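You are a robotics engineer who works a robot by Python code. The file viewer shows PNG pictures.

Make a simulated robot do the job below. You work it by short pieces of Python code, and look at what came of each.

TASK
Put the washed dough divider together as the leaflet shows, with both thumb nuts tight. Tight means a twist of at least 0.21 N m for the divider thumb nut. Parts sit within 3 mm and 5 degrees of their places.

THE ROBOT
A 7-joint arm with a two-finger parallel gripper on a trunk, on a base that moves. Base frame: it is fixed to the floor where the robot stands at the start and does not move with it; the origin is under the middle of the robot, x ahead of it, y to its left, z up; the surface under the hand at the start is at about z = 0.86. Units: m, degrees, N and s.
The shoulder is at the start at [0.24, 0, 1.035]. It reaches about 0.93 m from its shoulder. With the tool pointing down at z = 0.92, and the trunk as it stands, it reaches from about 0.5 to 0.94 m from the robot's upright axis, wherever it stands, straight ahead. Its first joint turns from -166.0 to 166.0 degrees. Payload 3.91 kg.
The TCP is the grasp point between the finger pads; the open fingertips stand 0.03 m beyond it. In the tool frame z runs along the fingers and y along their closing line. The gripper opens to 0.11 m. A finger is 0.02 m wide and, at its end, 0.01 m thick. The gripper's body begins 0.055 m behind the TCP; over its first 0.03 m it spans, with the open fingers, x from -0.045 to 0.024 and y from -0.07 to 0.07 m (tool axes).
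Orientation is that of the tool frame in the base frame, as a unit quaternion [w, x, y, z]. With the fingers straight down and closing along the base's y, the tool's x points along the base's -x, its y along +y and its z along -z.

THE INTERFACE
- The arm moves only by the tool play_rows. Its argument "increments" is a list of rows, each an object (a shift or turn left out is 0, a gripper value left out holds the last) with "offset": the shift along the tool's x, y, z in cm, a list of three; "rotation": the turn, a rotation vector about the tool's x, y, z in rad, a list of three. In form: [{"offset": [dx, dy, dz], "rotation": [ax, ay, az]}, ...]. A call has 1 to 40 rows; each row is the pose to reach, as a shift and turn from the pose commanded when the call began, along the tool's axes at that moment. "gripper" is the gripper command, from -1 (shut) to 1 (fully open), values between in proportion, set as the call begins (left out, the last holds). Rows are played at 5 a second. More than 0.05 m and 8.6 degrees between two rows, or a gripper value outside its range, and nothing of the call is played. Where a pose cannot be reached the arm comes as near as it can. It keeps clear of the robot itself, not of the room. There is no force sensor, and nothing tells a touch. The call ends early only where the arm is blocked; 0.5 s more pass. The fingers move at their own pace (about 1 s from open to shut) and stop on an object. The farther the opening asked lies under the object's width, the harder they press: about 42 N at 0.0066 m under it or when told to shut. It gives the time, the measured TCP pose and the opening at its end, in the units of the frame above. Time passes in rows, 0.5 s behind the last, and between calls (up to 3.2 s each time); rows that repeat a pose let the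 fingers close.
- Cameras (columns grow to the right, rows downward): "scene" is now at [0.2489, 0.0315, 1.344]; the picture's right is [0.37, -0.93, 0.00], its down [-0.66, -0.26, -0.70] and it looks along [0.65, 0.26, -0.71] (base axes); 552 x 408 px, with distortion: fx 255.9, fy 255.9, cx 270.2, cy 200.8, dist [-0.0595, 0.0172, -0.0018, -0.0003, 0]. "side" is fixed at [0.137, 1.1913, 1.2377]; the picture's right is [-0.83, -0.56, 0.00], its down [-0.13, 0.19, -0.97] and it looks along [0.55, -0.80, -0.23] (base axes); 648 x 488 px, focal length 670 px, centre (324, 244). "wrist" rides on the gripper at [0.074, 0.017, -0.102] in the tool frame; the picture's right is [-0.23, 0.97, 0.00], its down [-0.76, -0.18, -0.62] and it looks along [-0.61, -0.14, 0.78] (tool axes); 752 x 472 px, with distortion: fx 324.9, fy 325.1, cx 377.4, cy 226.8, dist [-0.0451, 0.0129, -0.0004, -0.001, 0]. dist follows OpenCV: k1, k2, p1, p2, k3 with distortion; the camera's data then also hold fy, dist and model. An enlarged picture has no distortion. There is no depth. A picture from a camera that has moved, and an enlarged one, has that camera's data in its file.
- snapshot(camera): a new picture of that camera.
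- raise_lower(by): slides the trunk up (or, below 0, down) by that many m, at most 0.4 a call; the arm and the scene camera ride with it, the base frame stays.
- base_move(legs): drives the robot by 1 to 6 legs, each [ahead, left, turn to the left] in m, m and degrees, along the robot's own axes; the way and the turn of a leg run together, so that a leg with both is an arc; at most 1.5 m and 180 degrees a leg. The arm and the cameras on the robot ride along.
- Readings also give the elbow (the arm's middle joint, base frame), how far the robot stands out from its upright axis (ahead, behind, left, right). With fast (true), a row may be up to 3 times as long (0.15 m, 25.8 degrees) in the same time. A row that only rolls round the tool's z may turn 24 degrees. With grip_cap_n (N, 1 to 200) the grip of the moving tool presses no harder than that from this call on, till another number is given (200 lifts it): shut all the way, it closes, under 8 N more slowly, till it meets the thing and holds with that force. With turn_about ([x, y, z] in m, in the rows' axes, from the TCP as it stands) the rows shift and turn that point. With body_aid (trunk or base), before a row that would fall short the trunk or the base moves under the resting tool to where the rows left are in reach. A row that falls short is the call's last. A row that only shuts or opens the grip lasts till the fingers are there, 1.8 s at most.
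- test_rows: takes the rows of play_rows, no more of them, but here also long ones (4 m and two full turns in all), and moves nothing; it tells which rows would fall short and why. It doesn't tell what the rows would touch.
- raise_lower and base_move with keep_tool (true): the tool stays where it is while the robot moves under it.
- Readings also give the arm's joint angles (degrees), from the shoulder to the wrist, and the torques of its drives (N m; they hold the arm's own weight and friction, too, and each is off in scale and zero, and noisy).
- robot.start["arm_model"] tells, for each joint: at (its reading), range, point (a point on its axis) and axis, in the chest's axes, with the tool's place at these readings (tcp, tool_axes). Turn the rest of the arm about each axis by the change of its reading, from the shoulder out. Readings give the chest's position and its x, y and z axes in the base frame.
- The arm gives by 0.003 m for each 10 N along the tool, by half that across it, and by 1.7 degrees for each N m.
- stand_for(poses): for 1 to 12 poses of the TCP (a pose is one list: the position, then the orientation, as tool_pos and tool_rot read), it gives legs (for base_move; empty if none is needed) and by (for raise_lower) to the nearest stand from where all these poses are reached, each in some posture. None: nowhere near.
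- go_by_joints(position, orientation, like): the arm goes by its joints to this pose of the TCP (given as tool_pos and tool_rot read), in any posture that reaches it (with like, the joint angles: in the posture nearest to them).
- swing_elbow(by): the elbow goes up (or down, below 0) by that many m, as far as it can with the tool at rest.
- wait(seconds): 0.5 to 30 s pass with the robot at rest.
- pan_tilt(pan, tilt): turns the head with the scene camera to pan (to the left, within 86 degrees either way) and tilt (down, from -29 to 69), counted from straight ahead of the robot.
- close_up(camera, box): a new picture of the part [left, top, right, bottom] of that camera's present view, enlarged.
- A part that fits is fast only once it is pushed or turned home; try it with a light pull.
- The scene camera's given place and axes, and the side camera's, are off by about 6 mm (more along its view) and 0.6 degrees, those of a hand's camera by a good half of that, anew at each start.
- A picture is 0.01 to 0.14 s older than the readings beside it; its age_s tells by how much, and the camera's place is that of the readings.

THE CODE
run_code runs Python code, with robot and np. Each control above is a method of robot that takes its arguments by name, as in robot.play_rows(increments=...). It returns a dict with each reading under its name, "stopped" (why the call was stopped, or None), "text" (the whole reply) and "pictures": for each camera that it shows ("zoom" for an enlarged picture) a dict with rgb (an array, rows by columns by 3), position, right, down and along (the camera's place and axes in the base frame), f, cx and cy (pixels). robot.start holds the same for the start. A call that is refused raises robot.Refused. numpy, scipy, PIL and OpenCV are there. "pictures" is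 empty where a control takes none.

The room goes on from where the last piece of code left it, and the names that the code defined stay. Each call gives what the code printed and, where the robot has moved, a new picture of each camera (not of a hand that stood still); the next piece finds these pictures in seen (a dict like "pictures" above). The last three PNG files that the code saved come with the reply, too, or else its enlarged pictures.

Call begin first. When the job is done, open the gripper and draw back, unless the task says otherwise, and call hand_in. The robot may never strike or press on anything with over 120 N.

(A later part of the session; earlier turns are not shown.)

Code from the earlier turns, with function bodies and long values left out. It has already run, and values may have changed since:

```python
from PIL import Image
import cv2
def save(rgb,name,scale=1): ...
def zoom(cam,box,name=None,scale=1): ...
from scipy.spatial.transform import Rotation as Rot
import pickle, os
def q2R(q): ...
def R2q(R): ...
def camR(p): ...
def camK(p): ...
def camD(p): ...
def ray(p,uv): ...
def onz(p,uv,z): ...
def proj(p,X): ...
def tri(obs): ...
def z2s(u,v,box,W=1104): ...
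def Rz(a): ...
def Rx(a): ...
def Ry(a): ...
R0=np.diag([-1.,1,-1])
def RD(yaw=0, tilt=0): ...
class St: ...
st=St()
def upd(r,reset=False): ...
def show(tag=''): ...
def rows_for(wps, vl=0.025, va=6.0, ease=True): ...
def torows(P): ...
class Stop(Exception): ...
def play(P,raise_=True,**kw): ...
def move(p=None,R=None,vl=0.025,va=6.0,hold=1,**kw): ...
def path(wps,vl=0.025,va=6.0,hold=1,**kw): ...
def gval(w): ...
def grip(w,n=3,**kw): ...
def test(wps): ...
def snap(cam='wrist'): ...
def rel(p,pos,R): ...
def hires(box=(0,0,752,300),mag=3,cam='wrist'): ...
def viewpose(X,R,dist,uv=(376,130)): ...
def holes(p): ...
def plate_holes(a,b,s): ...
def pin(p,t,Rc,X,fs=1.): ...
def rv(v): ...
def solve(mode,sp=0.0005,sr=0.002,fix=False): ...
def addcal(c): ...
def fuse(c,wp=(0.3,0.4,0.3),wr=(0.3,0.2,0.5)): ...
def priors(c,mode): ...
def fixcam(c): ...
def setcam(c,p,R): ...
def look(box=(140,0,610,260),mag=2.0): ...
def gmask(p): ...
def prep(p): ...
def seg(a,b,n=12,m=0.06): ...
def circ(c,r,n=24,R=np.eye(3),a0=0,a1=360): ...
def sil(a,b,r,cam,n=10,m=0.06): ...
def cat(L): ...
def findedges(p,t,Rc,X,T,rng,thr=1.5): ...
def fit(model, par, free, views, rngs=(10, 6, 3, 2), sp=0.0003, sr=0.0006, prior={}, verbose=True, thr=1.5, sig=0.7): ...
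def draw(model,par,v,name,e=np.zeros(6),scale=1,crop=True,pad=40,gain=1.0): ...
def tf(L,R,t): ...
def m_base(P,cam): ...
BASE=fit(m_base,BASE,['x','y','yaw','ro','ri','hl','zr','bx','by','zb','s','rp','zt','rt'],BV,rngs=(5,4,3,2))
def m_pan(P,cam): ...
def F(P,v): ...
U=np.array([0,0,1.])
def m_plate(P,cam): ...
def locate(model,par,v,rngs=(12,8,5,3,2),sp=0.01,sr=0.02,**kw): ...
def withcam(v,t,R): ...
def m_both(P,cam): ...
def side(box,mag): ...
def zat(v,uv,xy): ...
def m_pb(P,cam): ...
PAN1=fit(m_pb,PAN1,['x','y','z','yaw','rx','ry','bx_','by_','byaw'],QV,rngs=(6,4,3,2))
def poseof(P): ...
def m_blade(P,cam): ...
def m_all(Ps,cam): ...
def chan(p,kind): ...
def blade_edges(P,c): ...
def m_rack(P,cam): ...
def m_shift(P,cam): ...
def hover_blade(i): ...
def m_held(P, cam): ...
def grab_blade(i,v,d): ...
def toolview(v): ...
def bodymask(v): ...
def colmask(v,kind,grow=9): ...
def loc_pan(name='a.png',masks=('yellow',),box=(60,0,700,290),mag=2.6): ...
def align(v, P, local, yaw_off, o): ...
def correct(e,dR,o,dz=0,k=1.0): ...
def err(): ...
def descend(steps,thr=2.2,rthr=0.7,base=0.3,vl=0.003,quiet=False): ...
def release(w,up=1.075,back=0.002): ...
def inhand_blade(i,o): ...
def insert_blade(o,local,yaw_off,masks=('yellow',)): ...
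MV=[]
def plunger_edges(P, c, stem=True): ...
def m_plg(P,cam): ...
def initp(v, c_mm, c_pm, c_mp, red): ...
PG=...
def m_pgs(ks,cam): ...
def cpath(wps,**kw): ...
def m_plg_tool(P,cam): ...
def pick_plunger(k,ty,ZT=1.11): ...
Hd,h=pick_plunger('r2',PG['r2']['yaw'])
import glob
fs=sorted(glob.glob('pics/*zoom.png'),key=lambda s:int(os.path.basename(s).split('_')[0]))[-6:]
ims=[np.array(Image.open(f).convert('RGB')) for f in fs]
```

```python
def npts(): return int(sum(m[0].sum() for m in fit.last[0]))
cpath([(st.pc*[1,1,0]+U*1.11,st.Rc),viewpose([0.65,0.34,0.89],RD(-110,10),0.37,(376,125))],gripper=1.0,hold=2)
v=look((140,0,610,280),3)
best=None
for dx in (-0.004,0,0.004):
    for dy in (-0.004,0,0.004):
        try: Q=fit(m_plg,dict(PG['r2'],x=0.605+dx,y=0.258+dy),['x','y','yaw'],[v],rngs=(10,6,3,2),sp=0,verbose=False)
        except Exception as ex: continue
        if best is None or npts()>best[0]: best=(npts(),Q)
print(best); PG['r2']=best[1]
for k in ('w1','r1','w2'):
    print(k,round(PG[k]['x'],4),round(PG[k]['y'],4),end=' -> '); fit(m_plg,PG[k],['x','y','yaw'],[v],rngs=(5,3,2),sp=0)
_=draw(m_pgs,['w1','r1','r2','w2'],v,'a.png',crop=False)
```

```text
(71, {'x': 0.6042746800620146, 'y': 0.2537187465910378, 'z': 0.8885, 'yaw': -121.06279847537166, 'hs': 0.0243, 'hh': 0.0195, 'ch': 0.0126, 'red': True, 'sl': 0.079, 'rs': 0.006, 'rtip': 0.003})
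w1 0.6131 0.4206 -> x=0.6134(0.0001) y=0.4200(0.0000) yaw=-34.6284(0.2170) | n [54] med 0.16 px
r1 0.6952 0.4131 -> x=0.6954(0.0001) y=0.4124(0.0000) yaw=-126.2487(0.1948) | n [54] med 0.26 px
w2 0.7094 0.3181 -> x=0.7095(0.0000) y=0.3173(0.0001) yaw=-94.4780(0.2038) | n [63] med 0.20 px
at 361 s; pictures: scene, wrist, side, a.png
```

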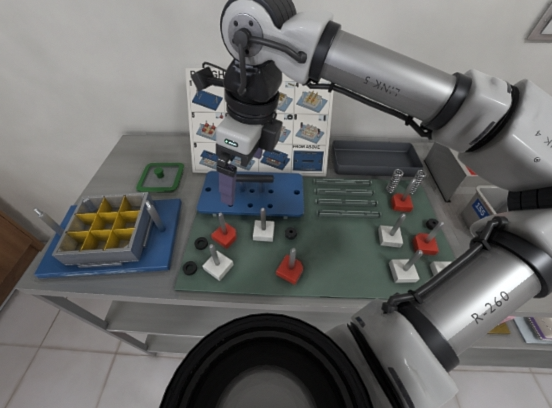

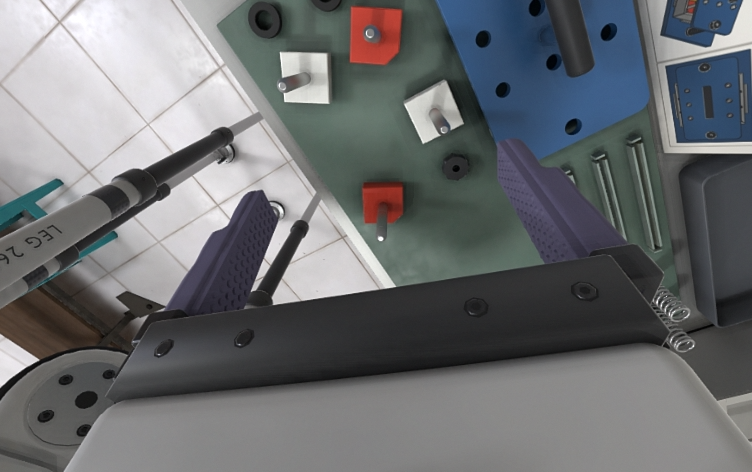

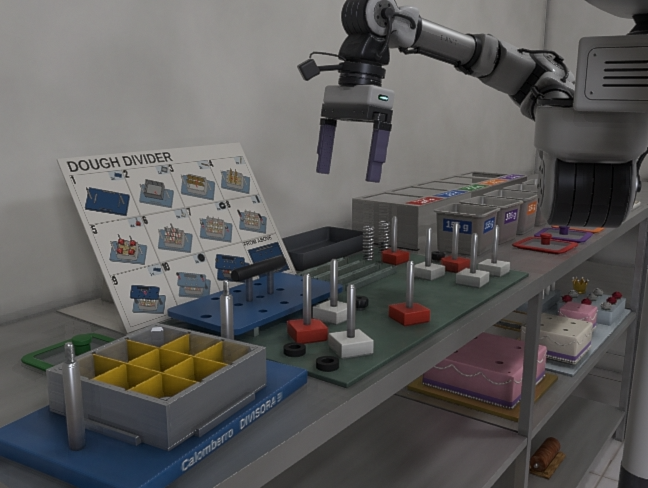

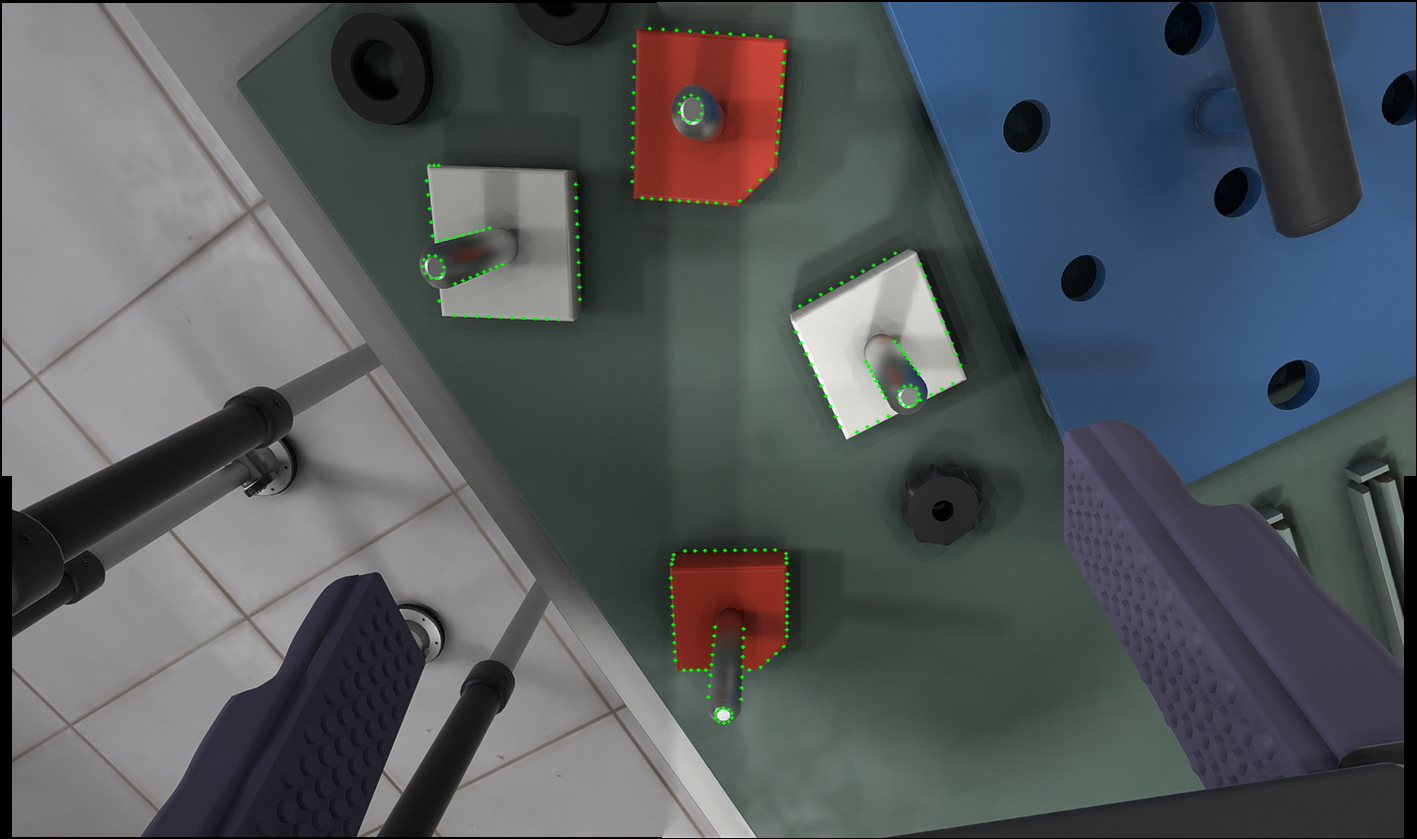

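```python
def pick_plunger(k,ty,ZT=1.11):
    P=PG[k]; R=RD(ty); c=np.array([P['x'],P['y'],0])
    pre=[(st.pc*[1,1,0]+U*max(ZT,st.pc[2]),st.Rc),(c+U*ZT,R),(c+U*1.012,R)]
    t=test(pre+[(c+U*0.9585,R)])
    if not t.startswith('every'): raise Stop(t)
    path(pre,gripper=gval(0.03),hold=3); show()
    v=bodymask(look((250,20,500,250),3))
    Q=fit(m_plg,P,['x','y','z','yaw'],[v],rngs=(8,5,3,2),sp=0,prior=dict(z=0.0004))
    if npts()<30: draw(m_plg,P,v,'a.png',crop=False); raise Stop('plunger not where expected')
    e=(np.array([Q['x'],Q['y'],0])-v['fp'])*[1,1,0]; dR=R@v['fR'].T
    assert np.linalg.norm(e)<0.004
    move(st.pc*[1,1,0]+e+U*0.9585,dR@st.Rc,vl=0.012,hold=3)
    v=bodymask(look((250,20,500,250),3))
    Q=fit(m_plg,P,['x','y','z','yaw'],[v],rngs=(10,6,3,2),sp=0,prior=dict(z=0.0004))
    if npts()<30: draw(m_plg,P,v,'a.png',crop=False); raise Stop('plunger not where expected')
    o=v['fR'].T@(np.array([Q['x'],Q['y'],Q['z']])-v['fp']); print('head in tool mm',o*1000)
    assert np.abs(o[:2]).max()<0.003
    if abs(o[1])>0.0007: move(st.pc+st.Rc@[0,o[1],0],hold=2)
    grip(0,n=5); show()
    if not 0.007<st.w<0.015: raise Stop('grip width')
    move(st.pc+U*0.012,vl=0.004,hold=0); move(st.pc*[1,1,0]+U*1.0,vl=0.015,hold=2)
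    h=toolview(bodymask(look((250,20,500,250),3)))
    Hd=dict(P,x=o[0],y=0,z=o[2],yaw=Q['yaw']-ty,rx=0,ry=0)
    Hd=fit(m_plg_tool,Hd,['x','y','z','yaw'],[h],rngs=(8,5,3,2),sp=0,prior=dict(z=0.0003))
    draw(m_plg_tool,Hd,h,'b.png',crop=False)
    if npts()<25: raise Stop('in-hand fit poor')
    return Hd,h
Hd,h=pick_plunger('r2',PG['r2']['yaw'])
_=fit(m_plg_tool,Hd,['x','y','z','yaw','rx','ry','hs'],[h],rngs=(3,2),sp=0,prior=dict(z=0.0003,hs=0.0005))
```

```text
p [0.6035 0.2522 1.0133] err mm [-0.8 -1.5  1.3] deg [ 0.01 -0.26  0.14] w 0.0304 q [ 85.1  99.6 -71.5 144.3 -69.5  92.6   2.4] stop None
x=0.6035(0.0001) y=0.2548(0.0001) z=0.8889(0.0002) yaw=-120.5033(0.1432) | n [66] med 0.19 px
x=0.6037(0.0001) y=0.2539(0.0001) z=0.8886(0.0001) yaw=-120.6433(0.1448) | n [63] med 0.40 px
head in tool mm [-1.1891  0.7434 69.8963]
 p [0.6037 0.2544 0.9578] err mm [-0.6 -0.7 -0.7] deg [0.07 0.01 0.03] w 0.0112 q [ 84.2  96.9 -81.9 146.7 -79.3  88.7   4.2] stop None
x=-0.0012(0.0001) y=0.0002(0.0000) z=0.0696(0.0002) yaw=0.6059(0.1449) | n [41] med 0.19 px
x=-0.0009(0.0002) y=0.0002(0.0000) z=0.0697(0.0003) yaw=0.5406(0.1636) rx=-0.7766(0.2896) ry=-1.5962(0.7167) hs=0.0243(0.0000) | n [41] med 0.19 px
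at 373 s; pictures: scene, wrist, side, b.png
```

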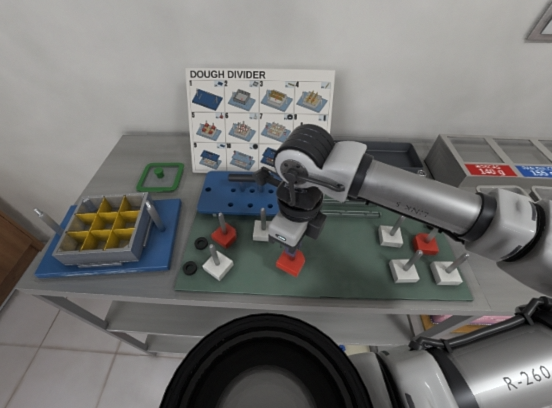

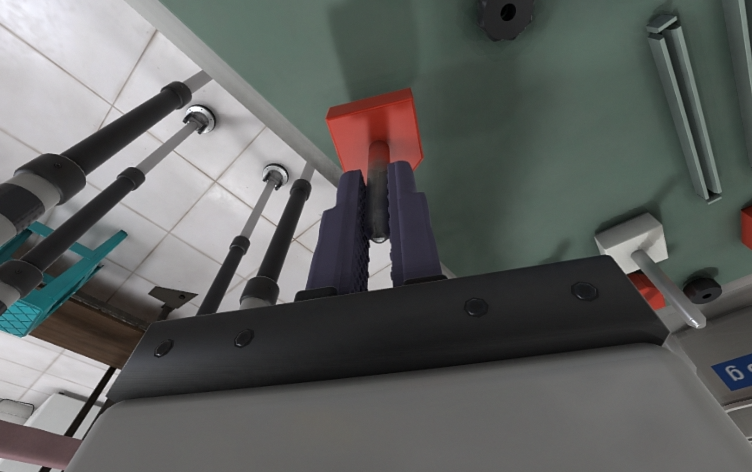

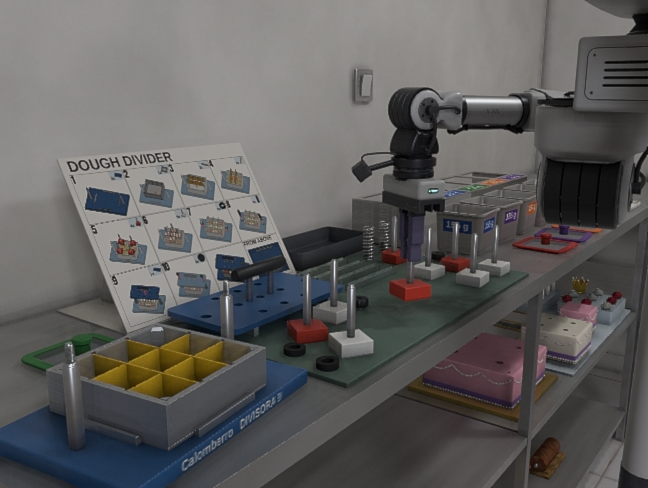

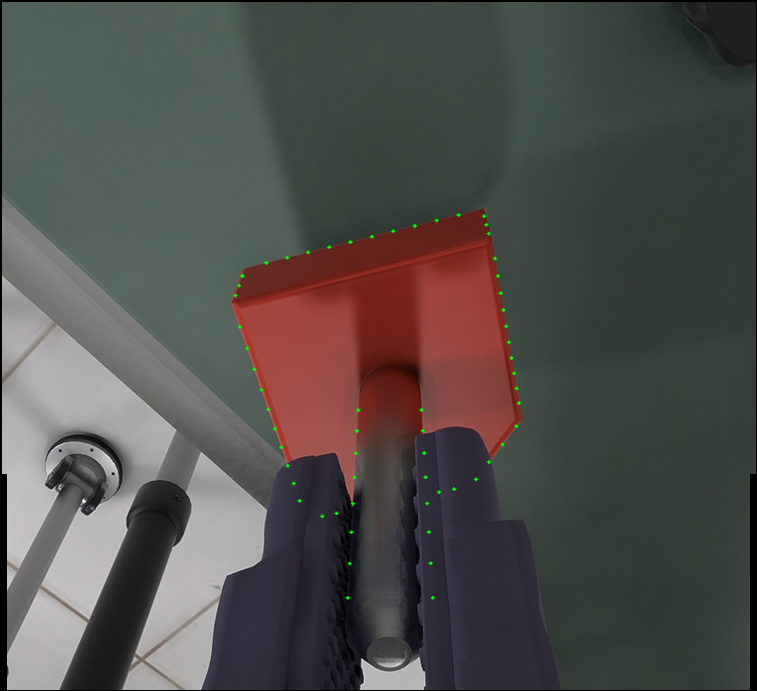

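```python
print('tip',onz(h,(389,654),Hd['z']-0.079))
INS=[]
def hullmask(v,pts,grow=7):
    uv=pin(v,v['position'],camR(v),np.array(pts)); m=np.zeros(v['mask'].shape,np.uint8)
    if (((np.array(pts)-v['position'])@camR(v))[:,2]<0.01).any(): return v
    cv2.fillConvexPoly(m,cv2.convexHull(np.clip(uv,-5000,5000).astype(np.int32)),1); v['mask']=v['mask']|(cv2.dilate(m,np.ones((grow,grow),np.uint8))>0); return v
def cylpts(c,r,z0,z1): return [[c[0]+r*np.cos(t),c[1]+r*np.sin(t),z] for t in np.arange(0,6.28,0.5) for z in (z0,z1)]
def loc_pan2(Hd=None,name='a.png',box=(40,0,720,290),mag=2.6):
    v=bodymask(look(box,mag)); colmask(v,'yellow',5)
    for c in INS: hullmask(v,cylpts(F(PAN1,list(c)+[0]),0.0065,0.91,0.988))
    for s in(-1,1): hullmask(v,cylpts(F(BASE,[0,s*0.125,0]),0.0085,0.94,0.994))
    if Hd is not None:
        Rb=R0@Rz(Hd['yaw']); o=np.array([Hd['x'],Hd['y'],Hd['z']])
        hullmask(v,[v['fp']+v['fR']@(o+Rb@[a*.0245,b*.0245,z]) for a in(-1,1) for b in(-1,1) for z in(0,-0.02)])
        hullmask(v,[v['fp']+v['fR']@(o+Rb@[a*.007,b*.007,z]) for a in(-1,1) for b in(-1,1) for z in(0,0.08)])
    P=fit(m_pan,PAN1,['x','y','z','yaw'],[v],rngs=(8,5,3,2),sp=0)
    if name: draw(m_pan,P,v,name,crop=False)
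    if npts()<60: raise Stop('pan fit poor')
    return v,P
def over_cell(Hd,cell,pyaw,ZT=1.11):
    # pyaw: the plunger's turn relative to the pan
    local=[0.053*cell[0],0.053*cell[1]]; yo=pyaw-Hd['yaw']
    ob=np.array([Hd['x'],Hd['y'],Hd['z']+0.0195])
    c=F(PAN1,local+[0]); R=RD(PAN1['yaw']+yo); c=c-R@ob*[1,1,0]
    cpath([(st.pc*[1,1,0]+U*ZT,st.Rc),(c+U*ZT,R),(c+U*(PAN1['z']+ob[2]+0.004),R)],hold=3); show()
    for it in range(4):
        v,P=loc_pan2(Hd); e,dR,hh=align(v,P,local,yo,ob)
        assert np.linalg.norm(e)<0.004
        rot=np.abs(Rot.from_matrix(dR).as_rotvec(degrees=True)).max()
        if np.linalg.norm(e)<0.00035 and rot<0.4: break
        correct(e,dR,ob,dz=-0.0005,k=0.85)
    return local,hh
local,hh=over_cell(Hd,(1,-1),-90)
```

```text
tip [-0.001   0.0001 -0.0094]
 p [0.7548 0.6535 1.0277] err mm [ 0.3  0.9 -1.2] deg [ 0.08  0.08 -0.02] w 0.0112 q [  6.5 105.1 -88.1  90.4 -74.8  91.6  -9.8] stop None
x=0.6979(0.0000) y=0.6995(0.0000) z=0.9354(0.0001) yaw=4.8416(0.0315) | n [94] med 0.25 px
error mm [ 0.1868 -0.861  -0.    ] rot [-0.0559 -0.0929 -0.1208] height over rim mm 3.8531424390790825
x=0.6979(0.0000) y=0.6993(0.0000) z=0.9351(0.0001) yaw=4.8049(0.0315) | n [94] med 0.22 px
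error mm [ 0.1607 -0.8692 -0.    ] rot [-0.0405 -0.0721 -0.1342] height over rim mm 4.08207762804913
x=0.6982(0.0000) y=0.6995(0.0001) z=0.9357(0.0001) yaw=4.9227(0.0337) | n [94] med 0.25 px
error mm [ 0.1571  0.1124 -0.    ] rot [-0.0694 -0.0071  0.3674] height over rim mm 2.754960017930519
at 383 s; pictures: scene, wrist, side, a.png
```

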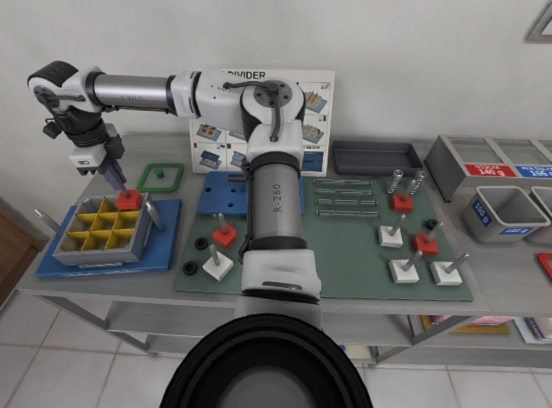

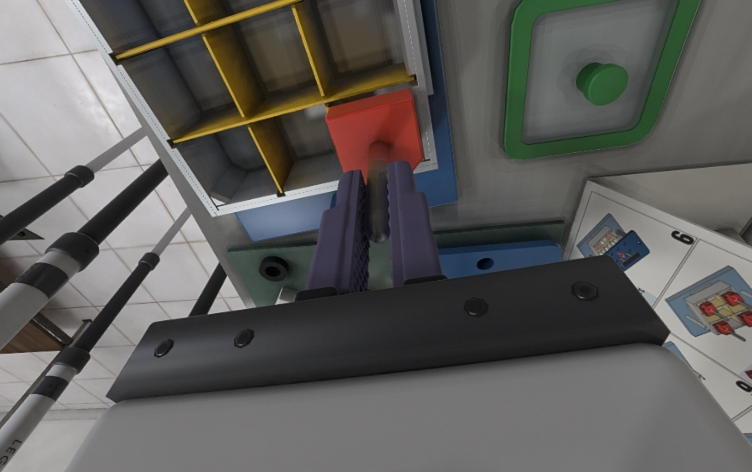

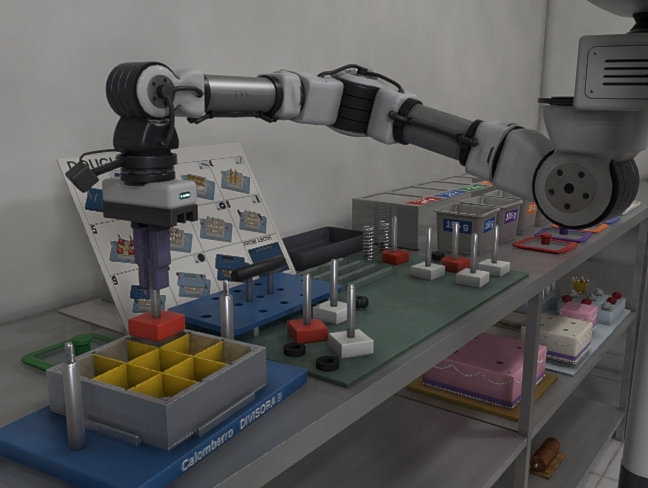

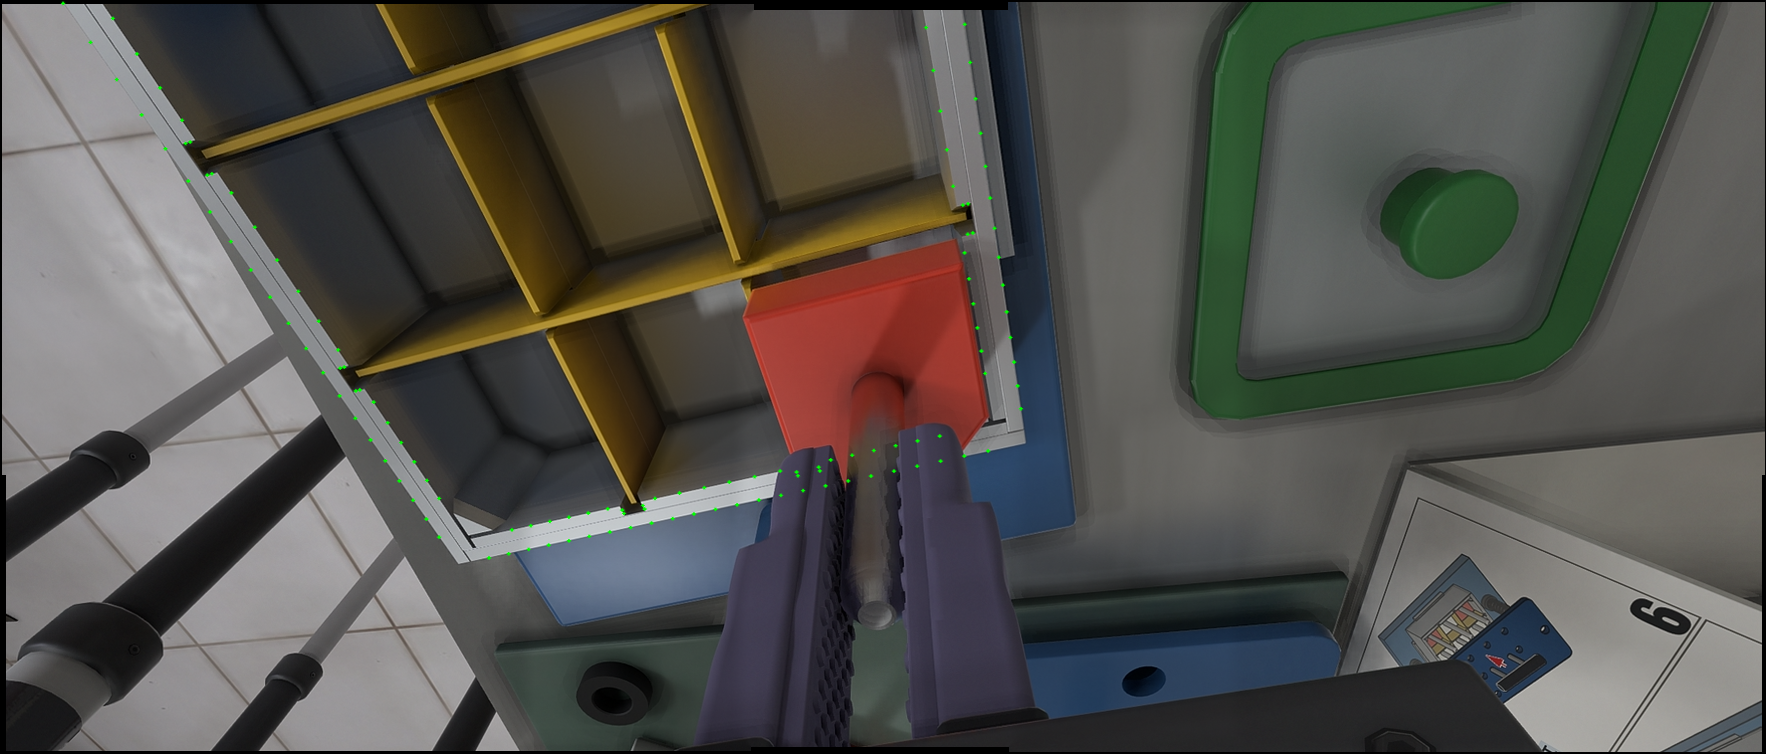

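```python
ok=descend([2.5,2,2,2,3],thr=2.0)
ob=np.array([Hd['x'],Hd['y'],Hd['z']+0.0195])
v,P=loc_pan2(Hd); _=align(v,P,local,-90-Hd['yaw'],ob)
z=side((100,290,210,370),6); save(z['rgb'],'b.png',1.6)
```

```text
z1.0254 e(1.0 1.6 -0.5) r(0.18 0.25 -0.17)
z1.0234 e(1.3 0.2 -1.0) r(0.18 0.25 -0.17)
z1.0214 e(0.4 0.7 -1.0) r(0.18 0.25 -0.17)
z1.0194 e(1.5 0.9 -0.8) r(0.18 0.25 -0.17)
z1.0164 e(1.2 0.3 -0.4) r(0.18 0.25 -0.17)
x=0.6983(0.0000) y=0.6991(0.0000) z=0.9351(0.0001) yaw=4.8874(0.0289) | n [96] med 0.27 px
error mm [ 0.0084  0.5757 -0.    ] rot [-0.0825 -0.0668  0.3574] height over rim mm -8.196113341167766
at 386 s; pictures: scene, wrist, side, a.png, b.png
```

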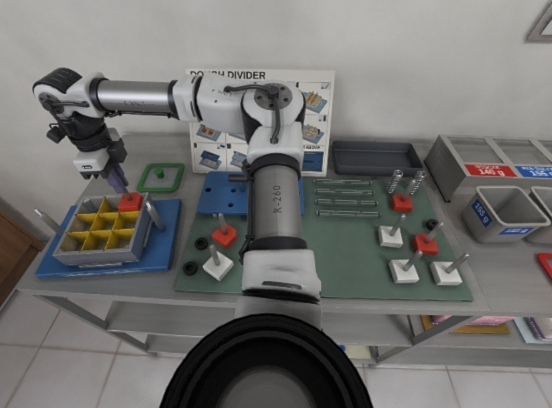

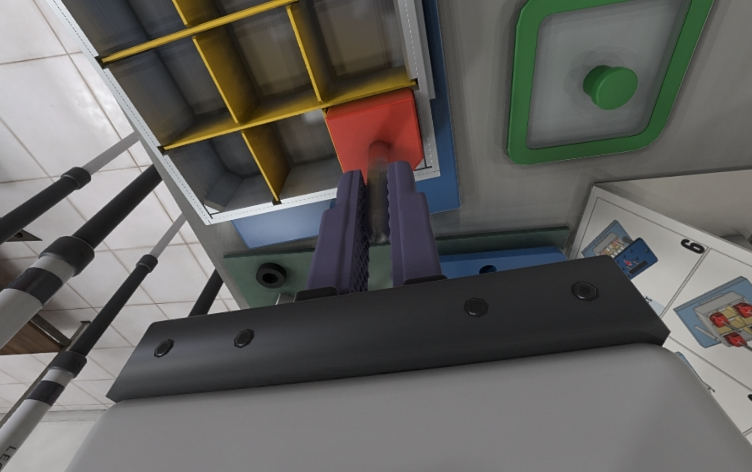

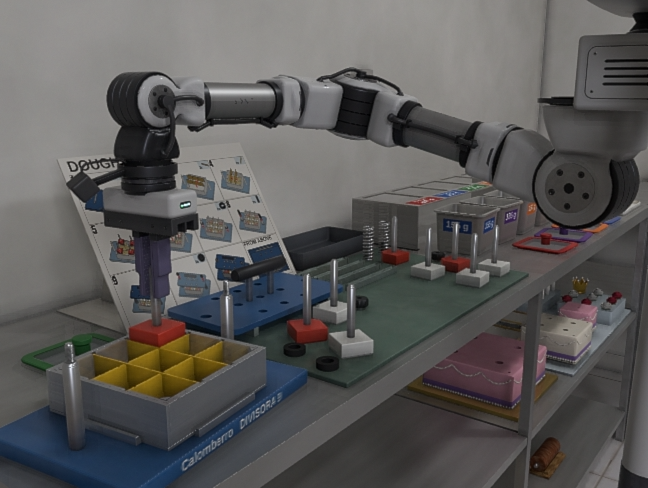

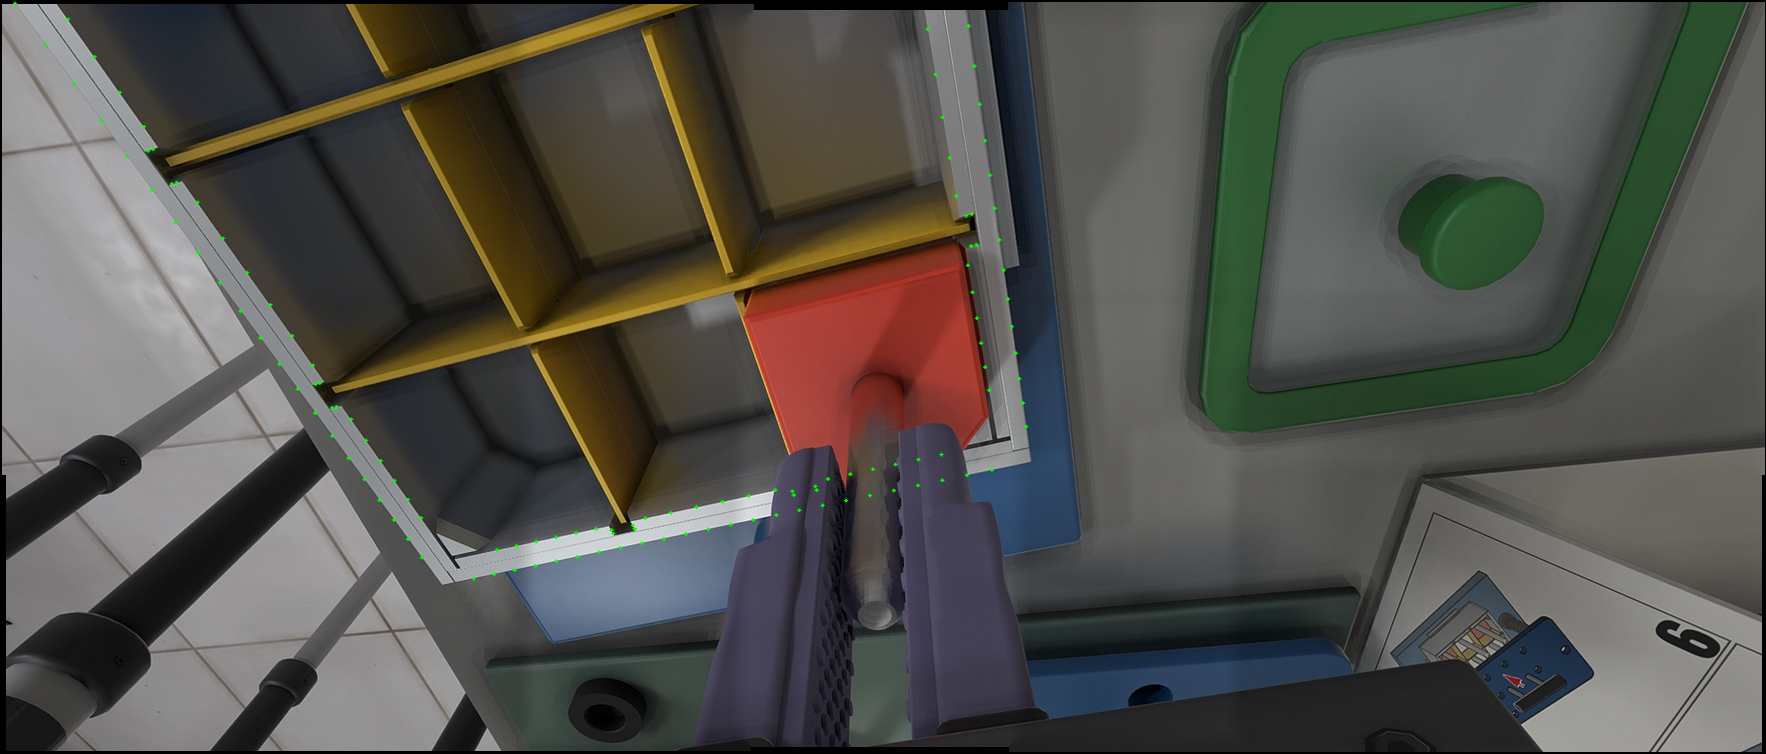

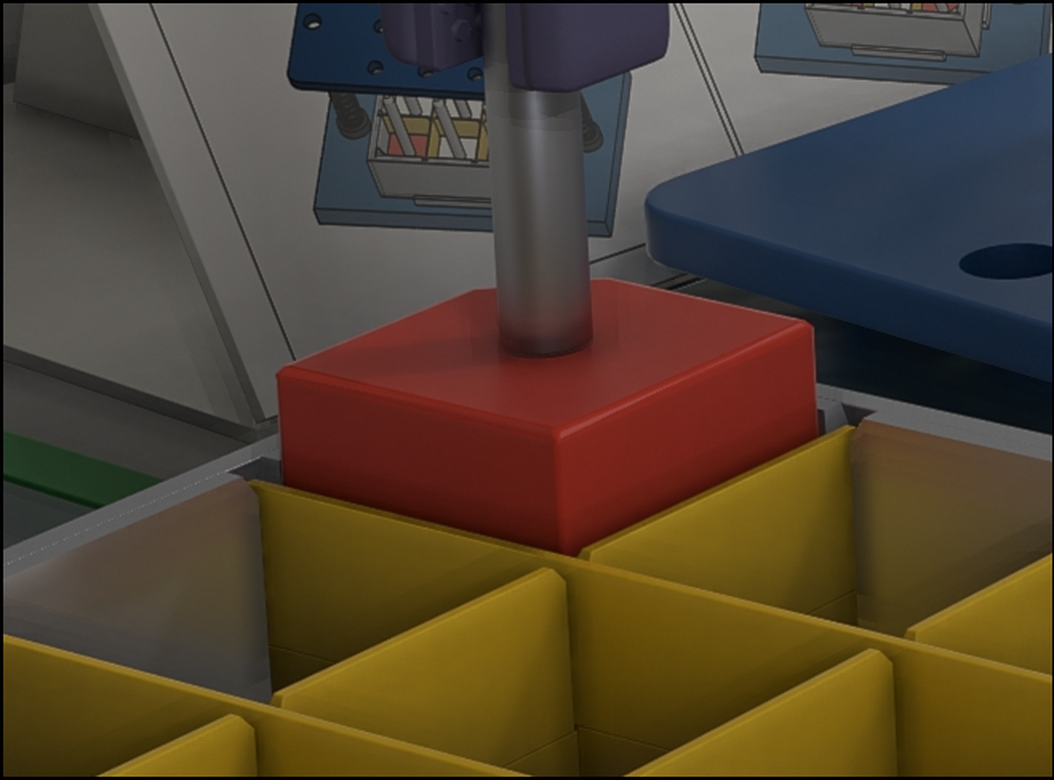

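```python
ok=descend([8,8,8,8,4,2,2,2,2],thr=2.0,vl=0.004); print(st.p)
def finish_plunger(Hd,cell):
    zb=st.p[2]-(Hd['z']+0.0195); print('head bottom z',zb)
    if abs(zb-0.8878)>0.0025: raise Stop('not at the floor')
    release(0.03,up=1.06,back=0.002); INS.append((0.053*cell[0],0.053*cell[1]))
finish_plunger(Hd,(1,-1))
```

```text
z1.0084 e(1.7 0.2 -1.1) r(0.18 0.25 -0.17)
z1.0004 e(1.3 0.8 -1.2) r(0.18 0.25 -0.17)
z0.9924 e(0.5 0.5 0.1) r(0.18 0.25 -0.17)
z0.9844 e(0.3 1.4 -0.6) r(0.18 0.25 -0.17)
z0.9804 e(0.2 0.1 -1.2) r(0.26 0.01 -0.09)
z0.9784 e(2.1 1.2 1.4) r(0.02 0.08 0.08)
z0.9764 e(1.9 1.3 3.0) r(0.10 0.00 -0.01) 
CONTACT
[0.7564 0.6525 0.9794]
head bottom z 0.8902658517432505
at 396 s; pictures: scene, wrist, side
```

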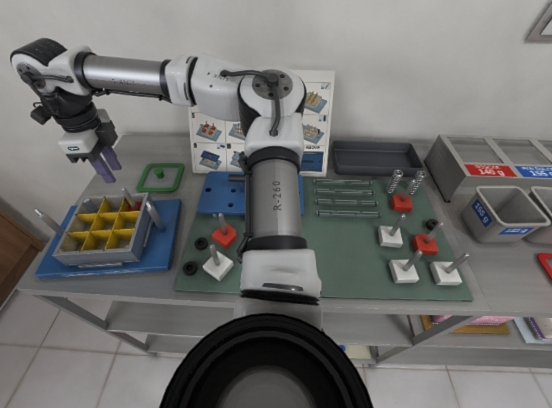

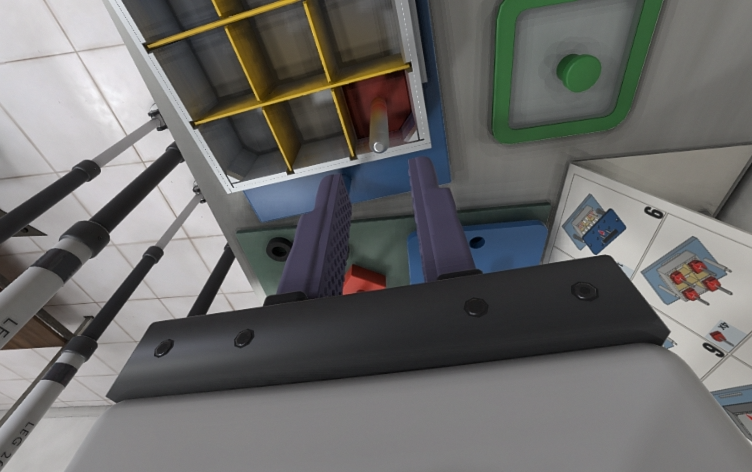

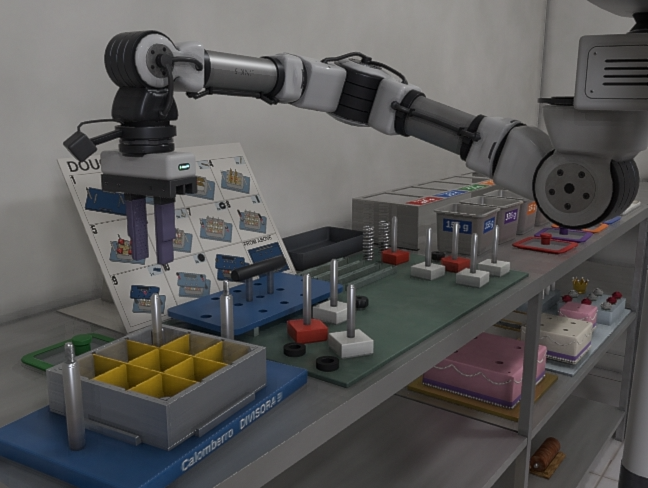

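```python
def finish_plunger(Hd,cell):
    zb=st.p[2]-(Hd['z']+0.0195); print('head bottom z',zb)
    if abs(zb-0.8895)>0.002: raise Stop('not at the floor')
    release(0.03,up=1.06,back=0.002); INS.append((0.053*cell[0],0.053*cell[1]))
def do_plunger(k,ty,cell,pyaw):
    global Hd,h,local
    Hd,h=pick_plunger(k,ty)
    local,hh=over_cell(Hd,cell,pyaw)
    if not descend([hh*1000-0.3,2,2,2,3],thr=2.0,quiet=True): raise Stop('contact at the mouth')
    descend([8,8,8,8,3,2,2,2,2],thr=2.0,vl=0.004,quiet=True)
    finish_plunger(Hd,cell)
do_plunger('r1',PG['r1']['yaw']+90,(-1,-1),-180)
```

```text
p [0.6963 0.4133 1.0114] err mm [ 1.1  0.2 -0.6] deg [ 0.22 -0.07 -0.03] w 0.0301 q [ 47.5  99.4 -78.1 126.7 -75.4  93.6 -62.9] stop None
x=0.6957(0.0001) y=0.4123(0.0001) z=0.8888(0.0002) yaw=-126.1556(0.1414) | n [68] med 0.26 px
x=0.6955(0.0000) y=0.4130(0.0001) z=0.8888(0.0001) yaw=-126.2828(0.1620) | n [64] med 0.35 px
head in tool mm [ 0.8358  0.11   69.729 ]
 p [0.6966 0.4119 0.9581] err mm [ 1.3 -0.2 -0.4] deg [ 0.15 -0.1   0.06] w 0.0111 q [ 47.6  96.1 -85.3 128.4 -82.4  90.  -62.8] stop None
x=0.0012(0.0001) y=0.0002(0.0000) z=0.0694(0.0002) yaw=-90.2267(0.1190) | n [43] med 0.12 px
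 p [0.6499 0.6408 1.0291] err mm [ 0.8 -0.2  0.4] deg [-0.08  0.08  0.12] w 0.0111 q [  9.5 107.8 -85.1 109.1 -71.5  88.8   5.1] stop None
x=0.6972(0.0000) y=0.6993(0.0000) z=0.9355(0.0001) yaw=4.8291(0.0245) | n [80] med 0.11 px
error mm [-0.235  -0.0181 -0.    ] rot [ 0.1093 -0.0638 -0.149 ] height over rim mm 4.4615430821189905
z1.0185 e(0.3 0.1 0.2) r(-0.08 0.08 0.12)
z1.0155 e(1.8 1.0 -1.0) r(-0.08 0.08 0.12)
z0.9785 e(0.7 0.2 0.5) r(-0.08 0.08 0.12)
z0.9765 e(0.5 0.3 2.2) r(-0.16 -0.01 0.12)
z0.9745 e(0.5 0.3 4.2) r(-0.16 -0.01 0.12) 
CONTACT
head bottom z 0.8898180898405417
at 430 s; pictures: scene, wrist, side, b.png, a.png
```

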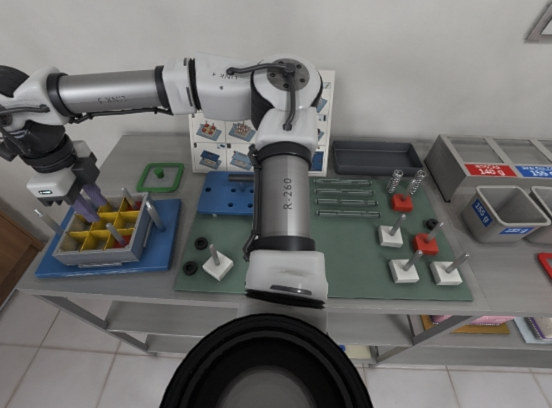

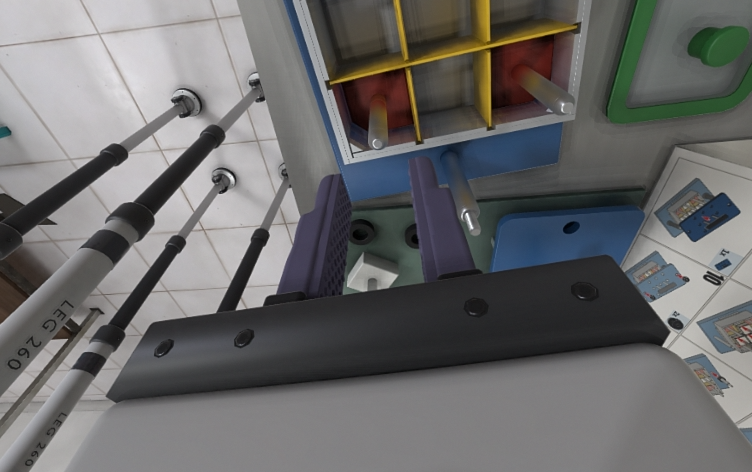

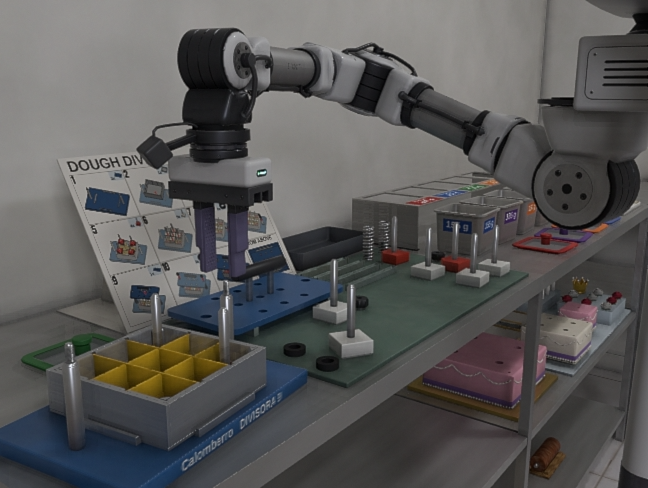

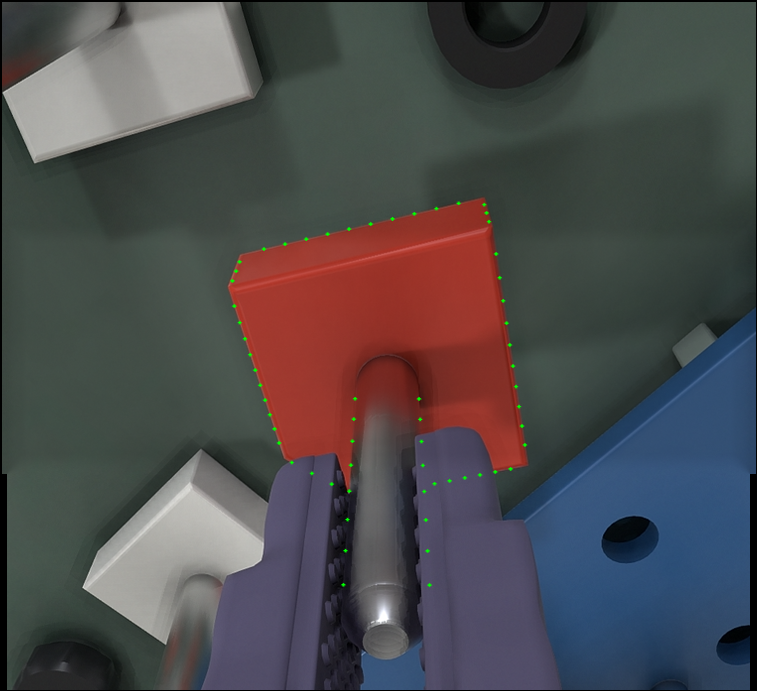

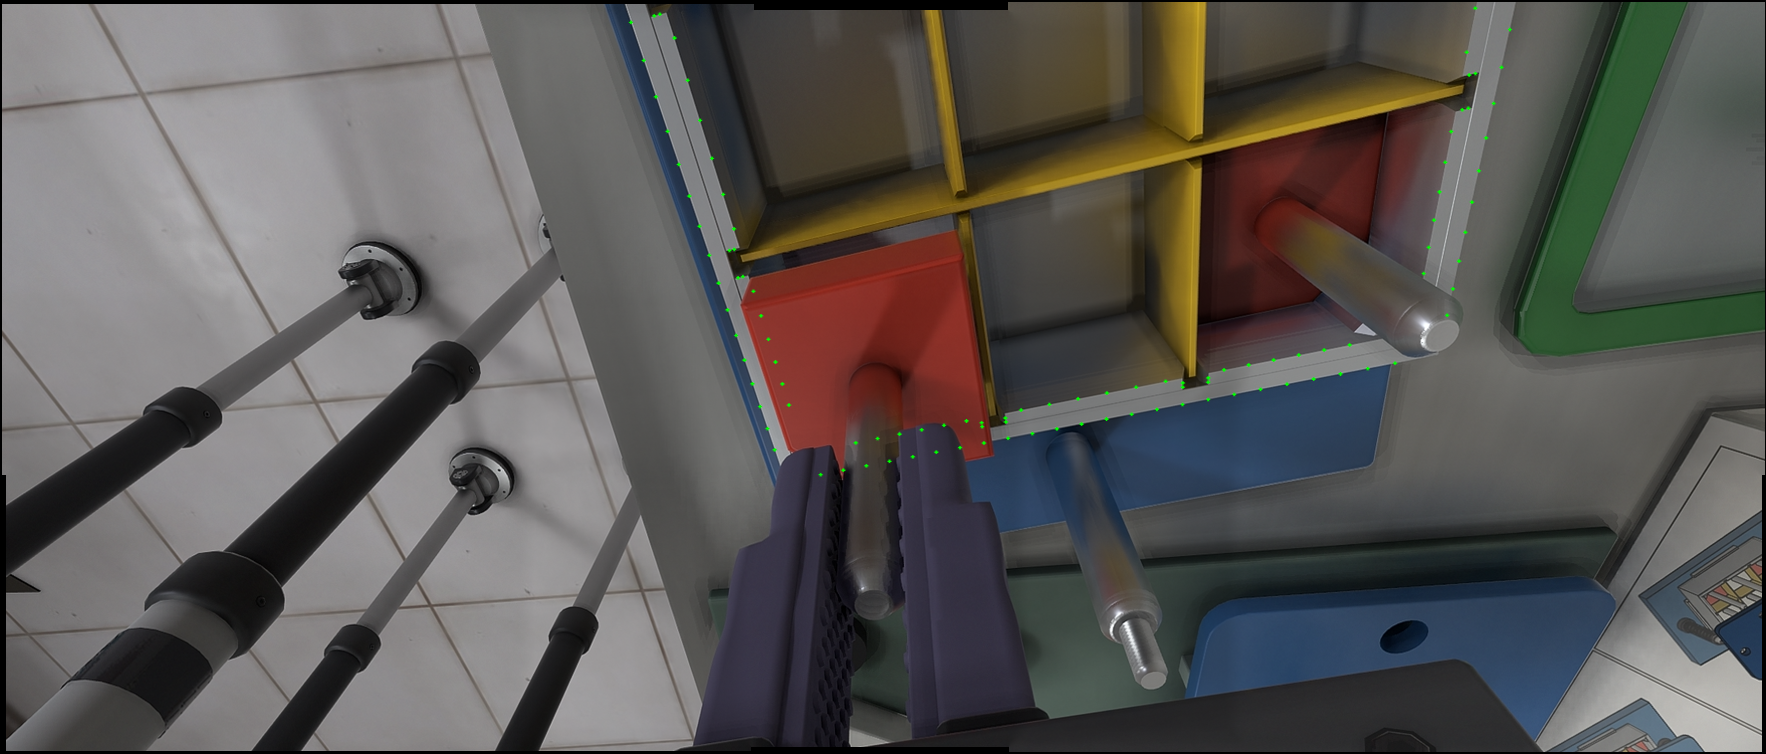

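```python
do_plunger('r3',PG['r3']['yaw']-90,(1,1),0)
```

```text
p [ 0.671  -0.077   1.0126] err mm [1.2 2.6 0.6] deg [-0.15  0.17  0.16] w 0.0302 q [100.2 100.  -83.7 100.6 -79.1  94.5 -80.5] stop None
x=0.6697(0.0000) y=-0.0797(0.0001) z=0.8888(0.0002) yaw=-8.1070(0.1529) | n [70] med 0.30 px
x=0.6697(0.0000) y=-0.0796(0.0001) z=0.8888(0.0001) yaw=-8.0045(0.1692) | n [63] med 0.34 px
head in tool mm [ 1.0116  0.1782 69.4909]
 p [ 0.6692 -0.081   0.958 ] err mm [-0.   0.1 -0.5] deg [-0.    0.11  0.19] w 0.0113 q [100.7  96.1 -88.3 102.2 -83.7  90.3 -80. ] stop None
x=0.0009(0.0001) y=0.0001(0.0000) z=0.0694(0.0002) yaw=90.2015(0.1623) | n [46] med 0.35 px
 p [0.7452 0.7559 1.029 ] err mm [-0.5 -0.1  0.3] deg [ 0.17 -0.16 -0.1 ] w 0.0113 q [-10.8 105.7 -93.2  73.1 -74.2  91.4 -10.9] stop None
x=0.6979(0.0000) y=0.7000(0.0000) z=0.9355(0.0001) yaw=4.7863(0.0225) | n [126] med 0.17 px
error mm [ 0.3604 -0.1343 -0.    ] rot [-0.1292  0.159  -0.0232] height over rim mm 4.263256299986473
x=0.6983(0.0000) y=0.7003(0.0000) z=0.9352(0.0001) yaw=4.9195(0.0235) | n [123] med 0.17 px
error mm [-0.156   0.2827 -0.    ] rot [ 0.2929 -0.3048 -0.0279] height over rim mm 4.011721894381148
z1.0185 e(1.3 -0.9 1.3) r(-0.21 0.15 -0.08)
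z1.0155 e(1.0 0.6 0.1) r(-0.21 0.15 -0.08)
z0.9805 e(0.4 0.3 0.6) r(-0.21 0.31 0.09)
z0.9785 e(1.3 0.6 0.4) r(-0.22 0.48 0.17)
z0.9765 e(0.9 0.5 2.3) r(-0.12 0.07 0.09) 
CONTACT
head bottom z 0.8899130931555618
at 474 s; pictures: scene, wrist, side, b.png, a.png
```

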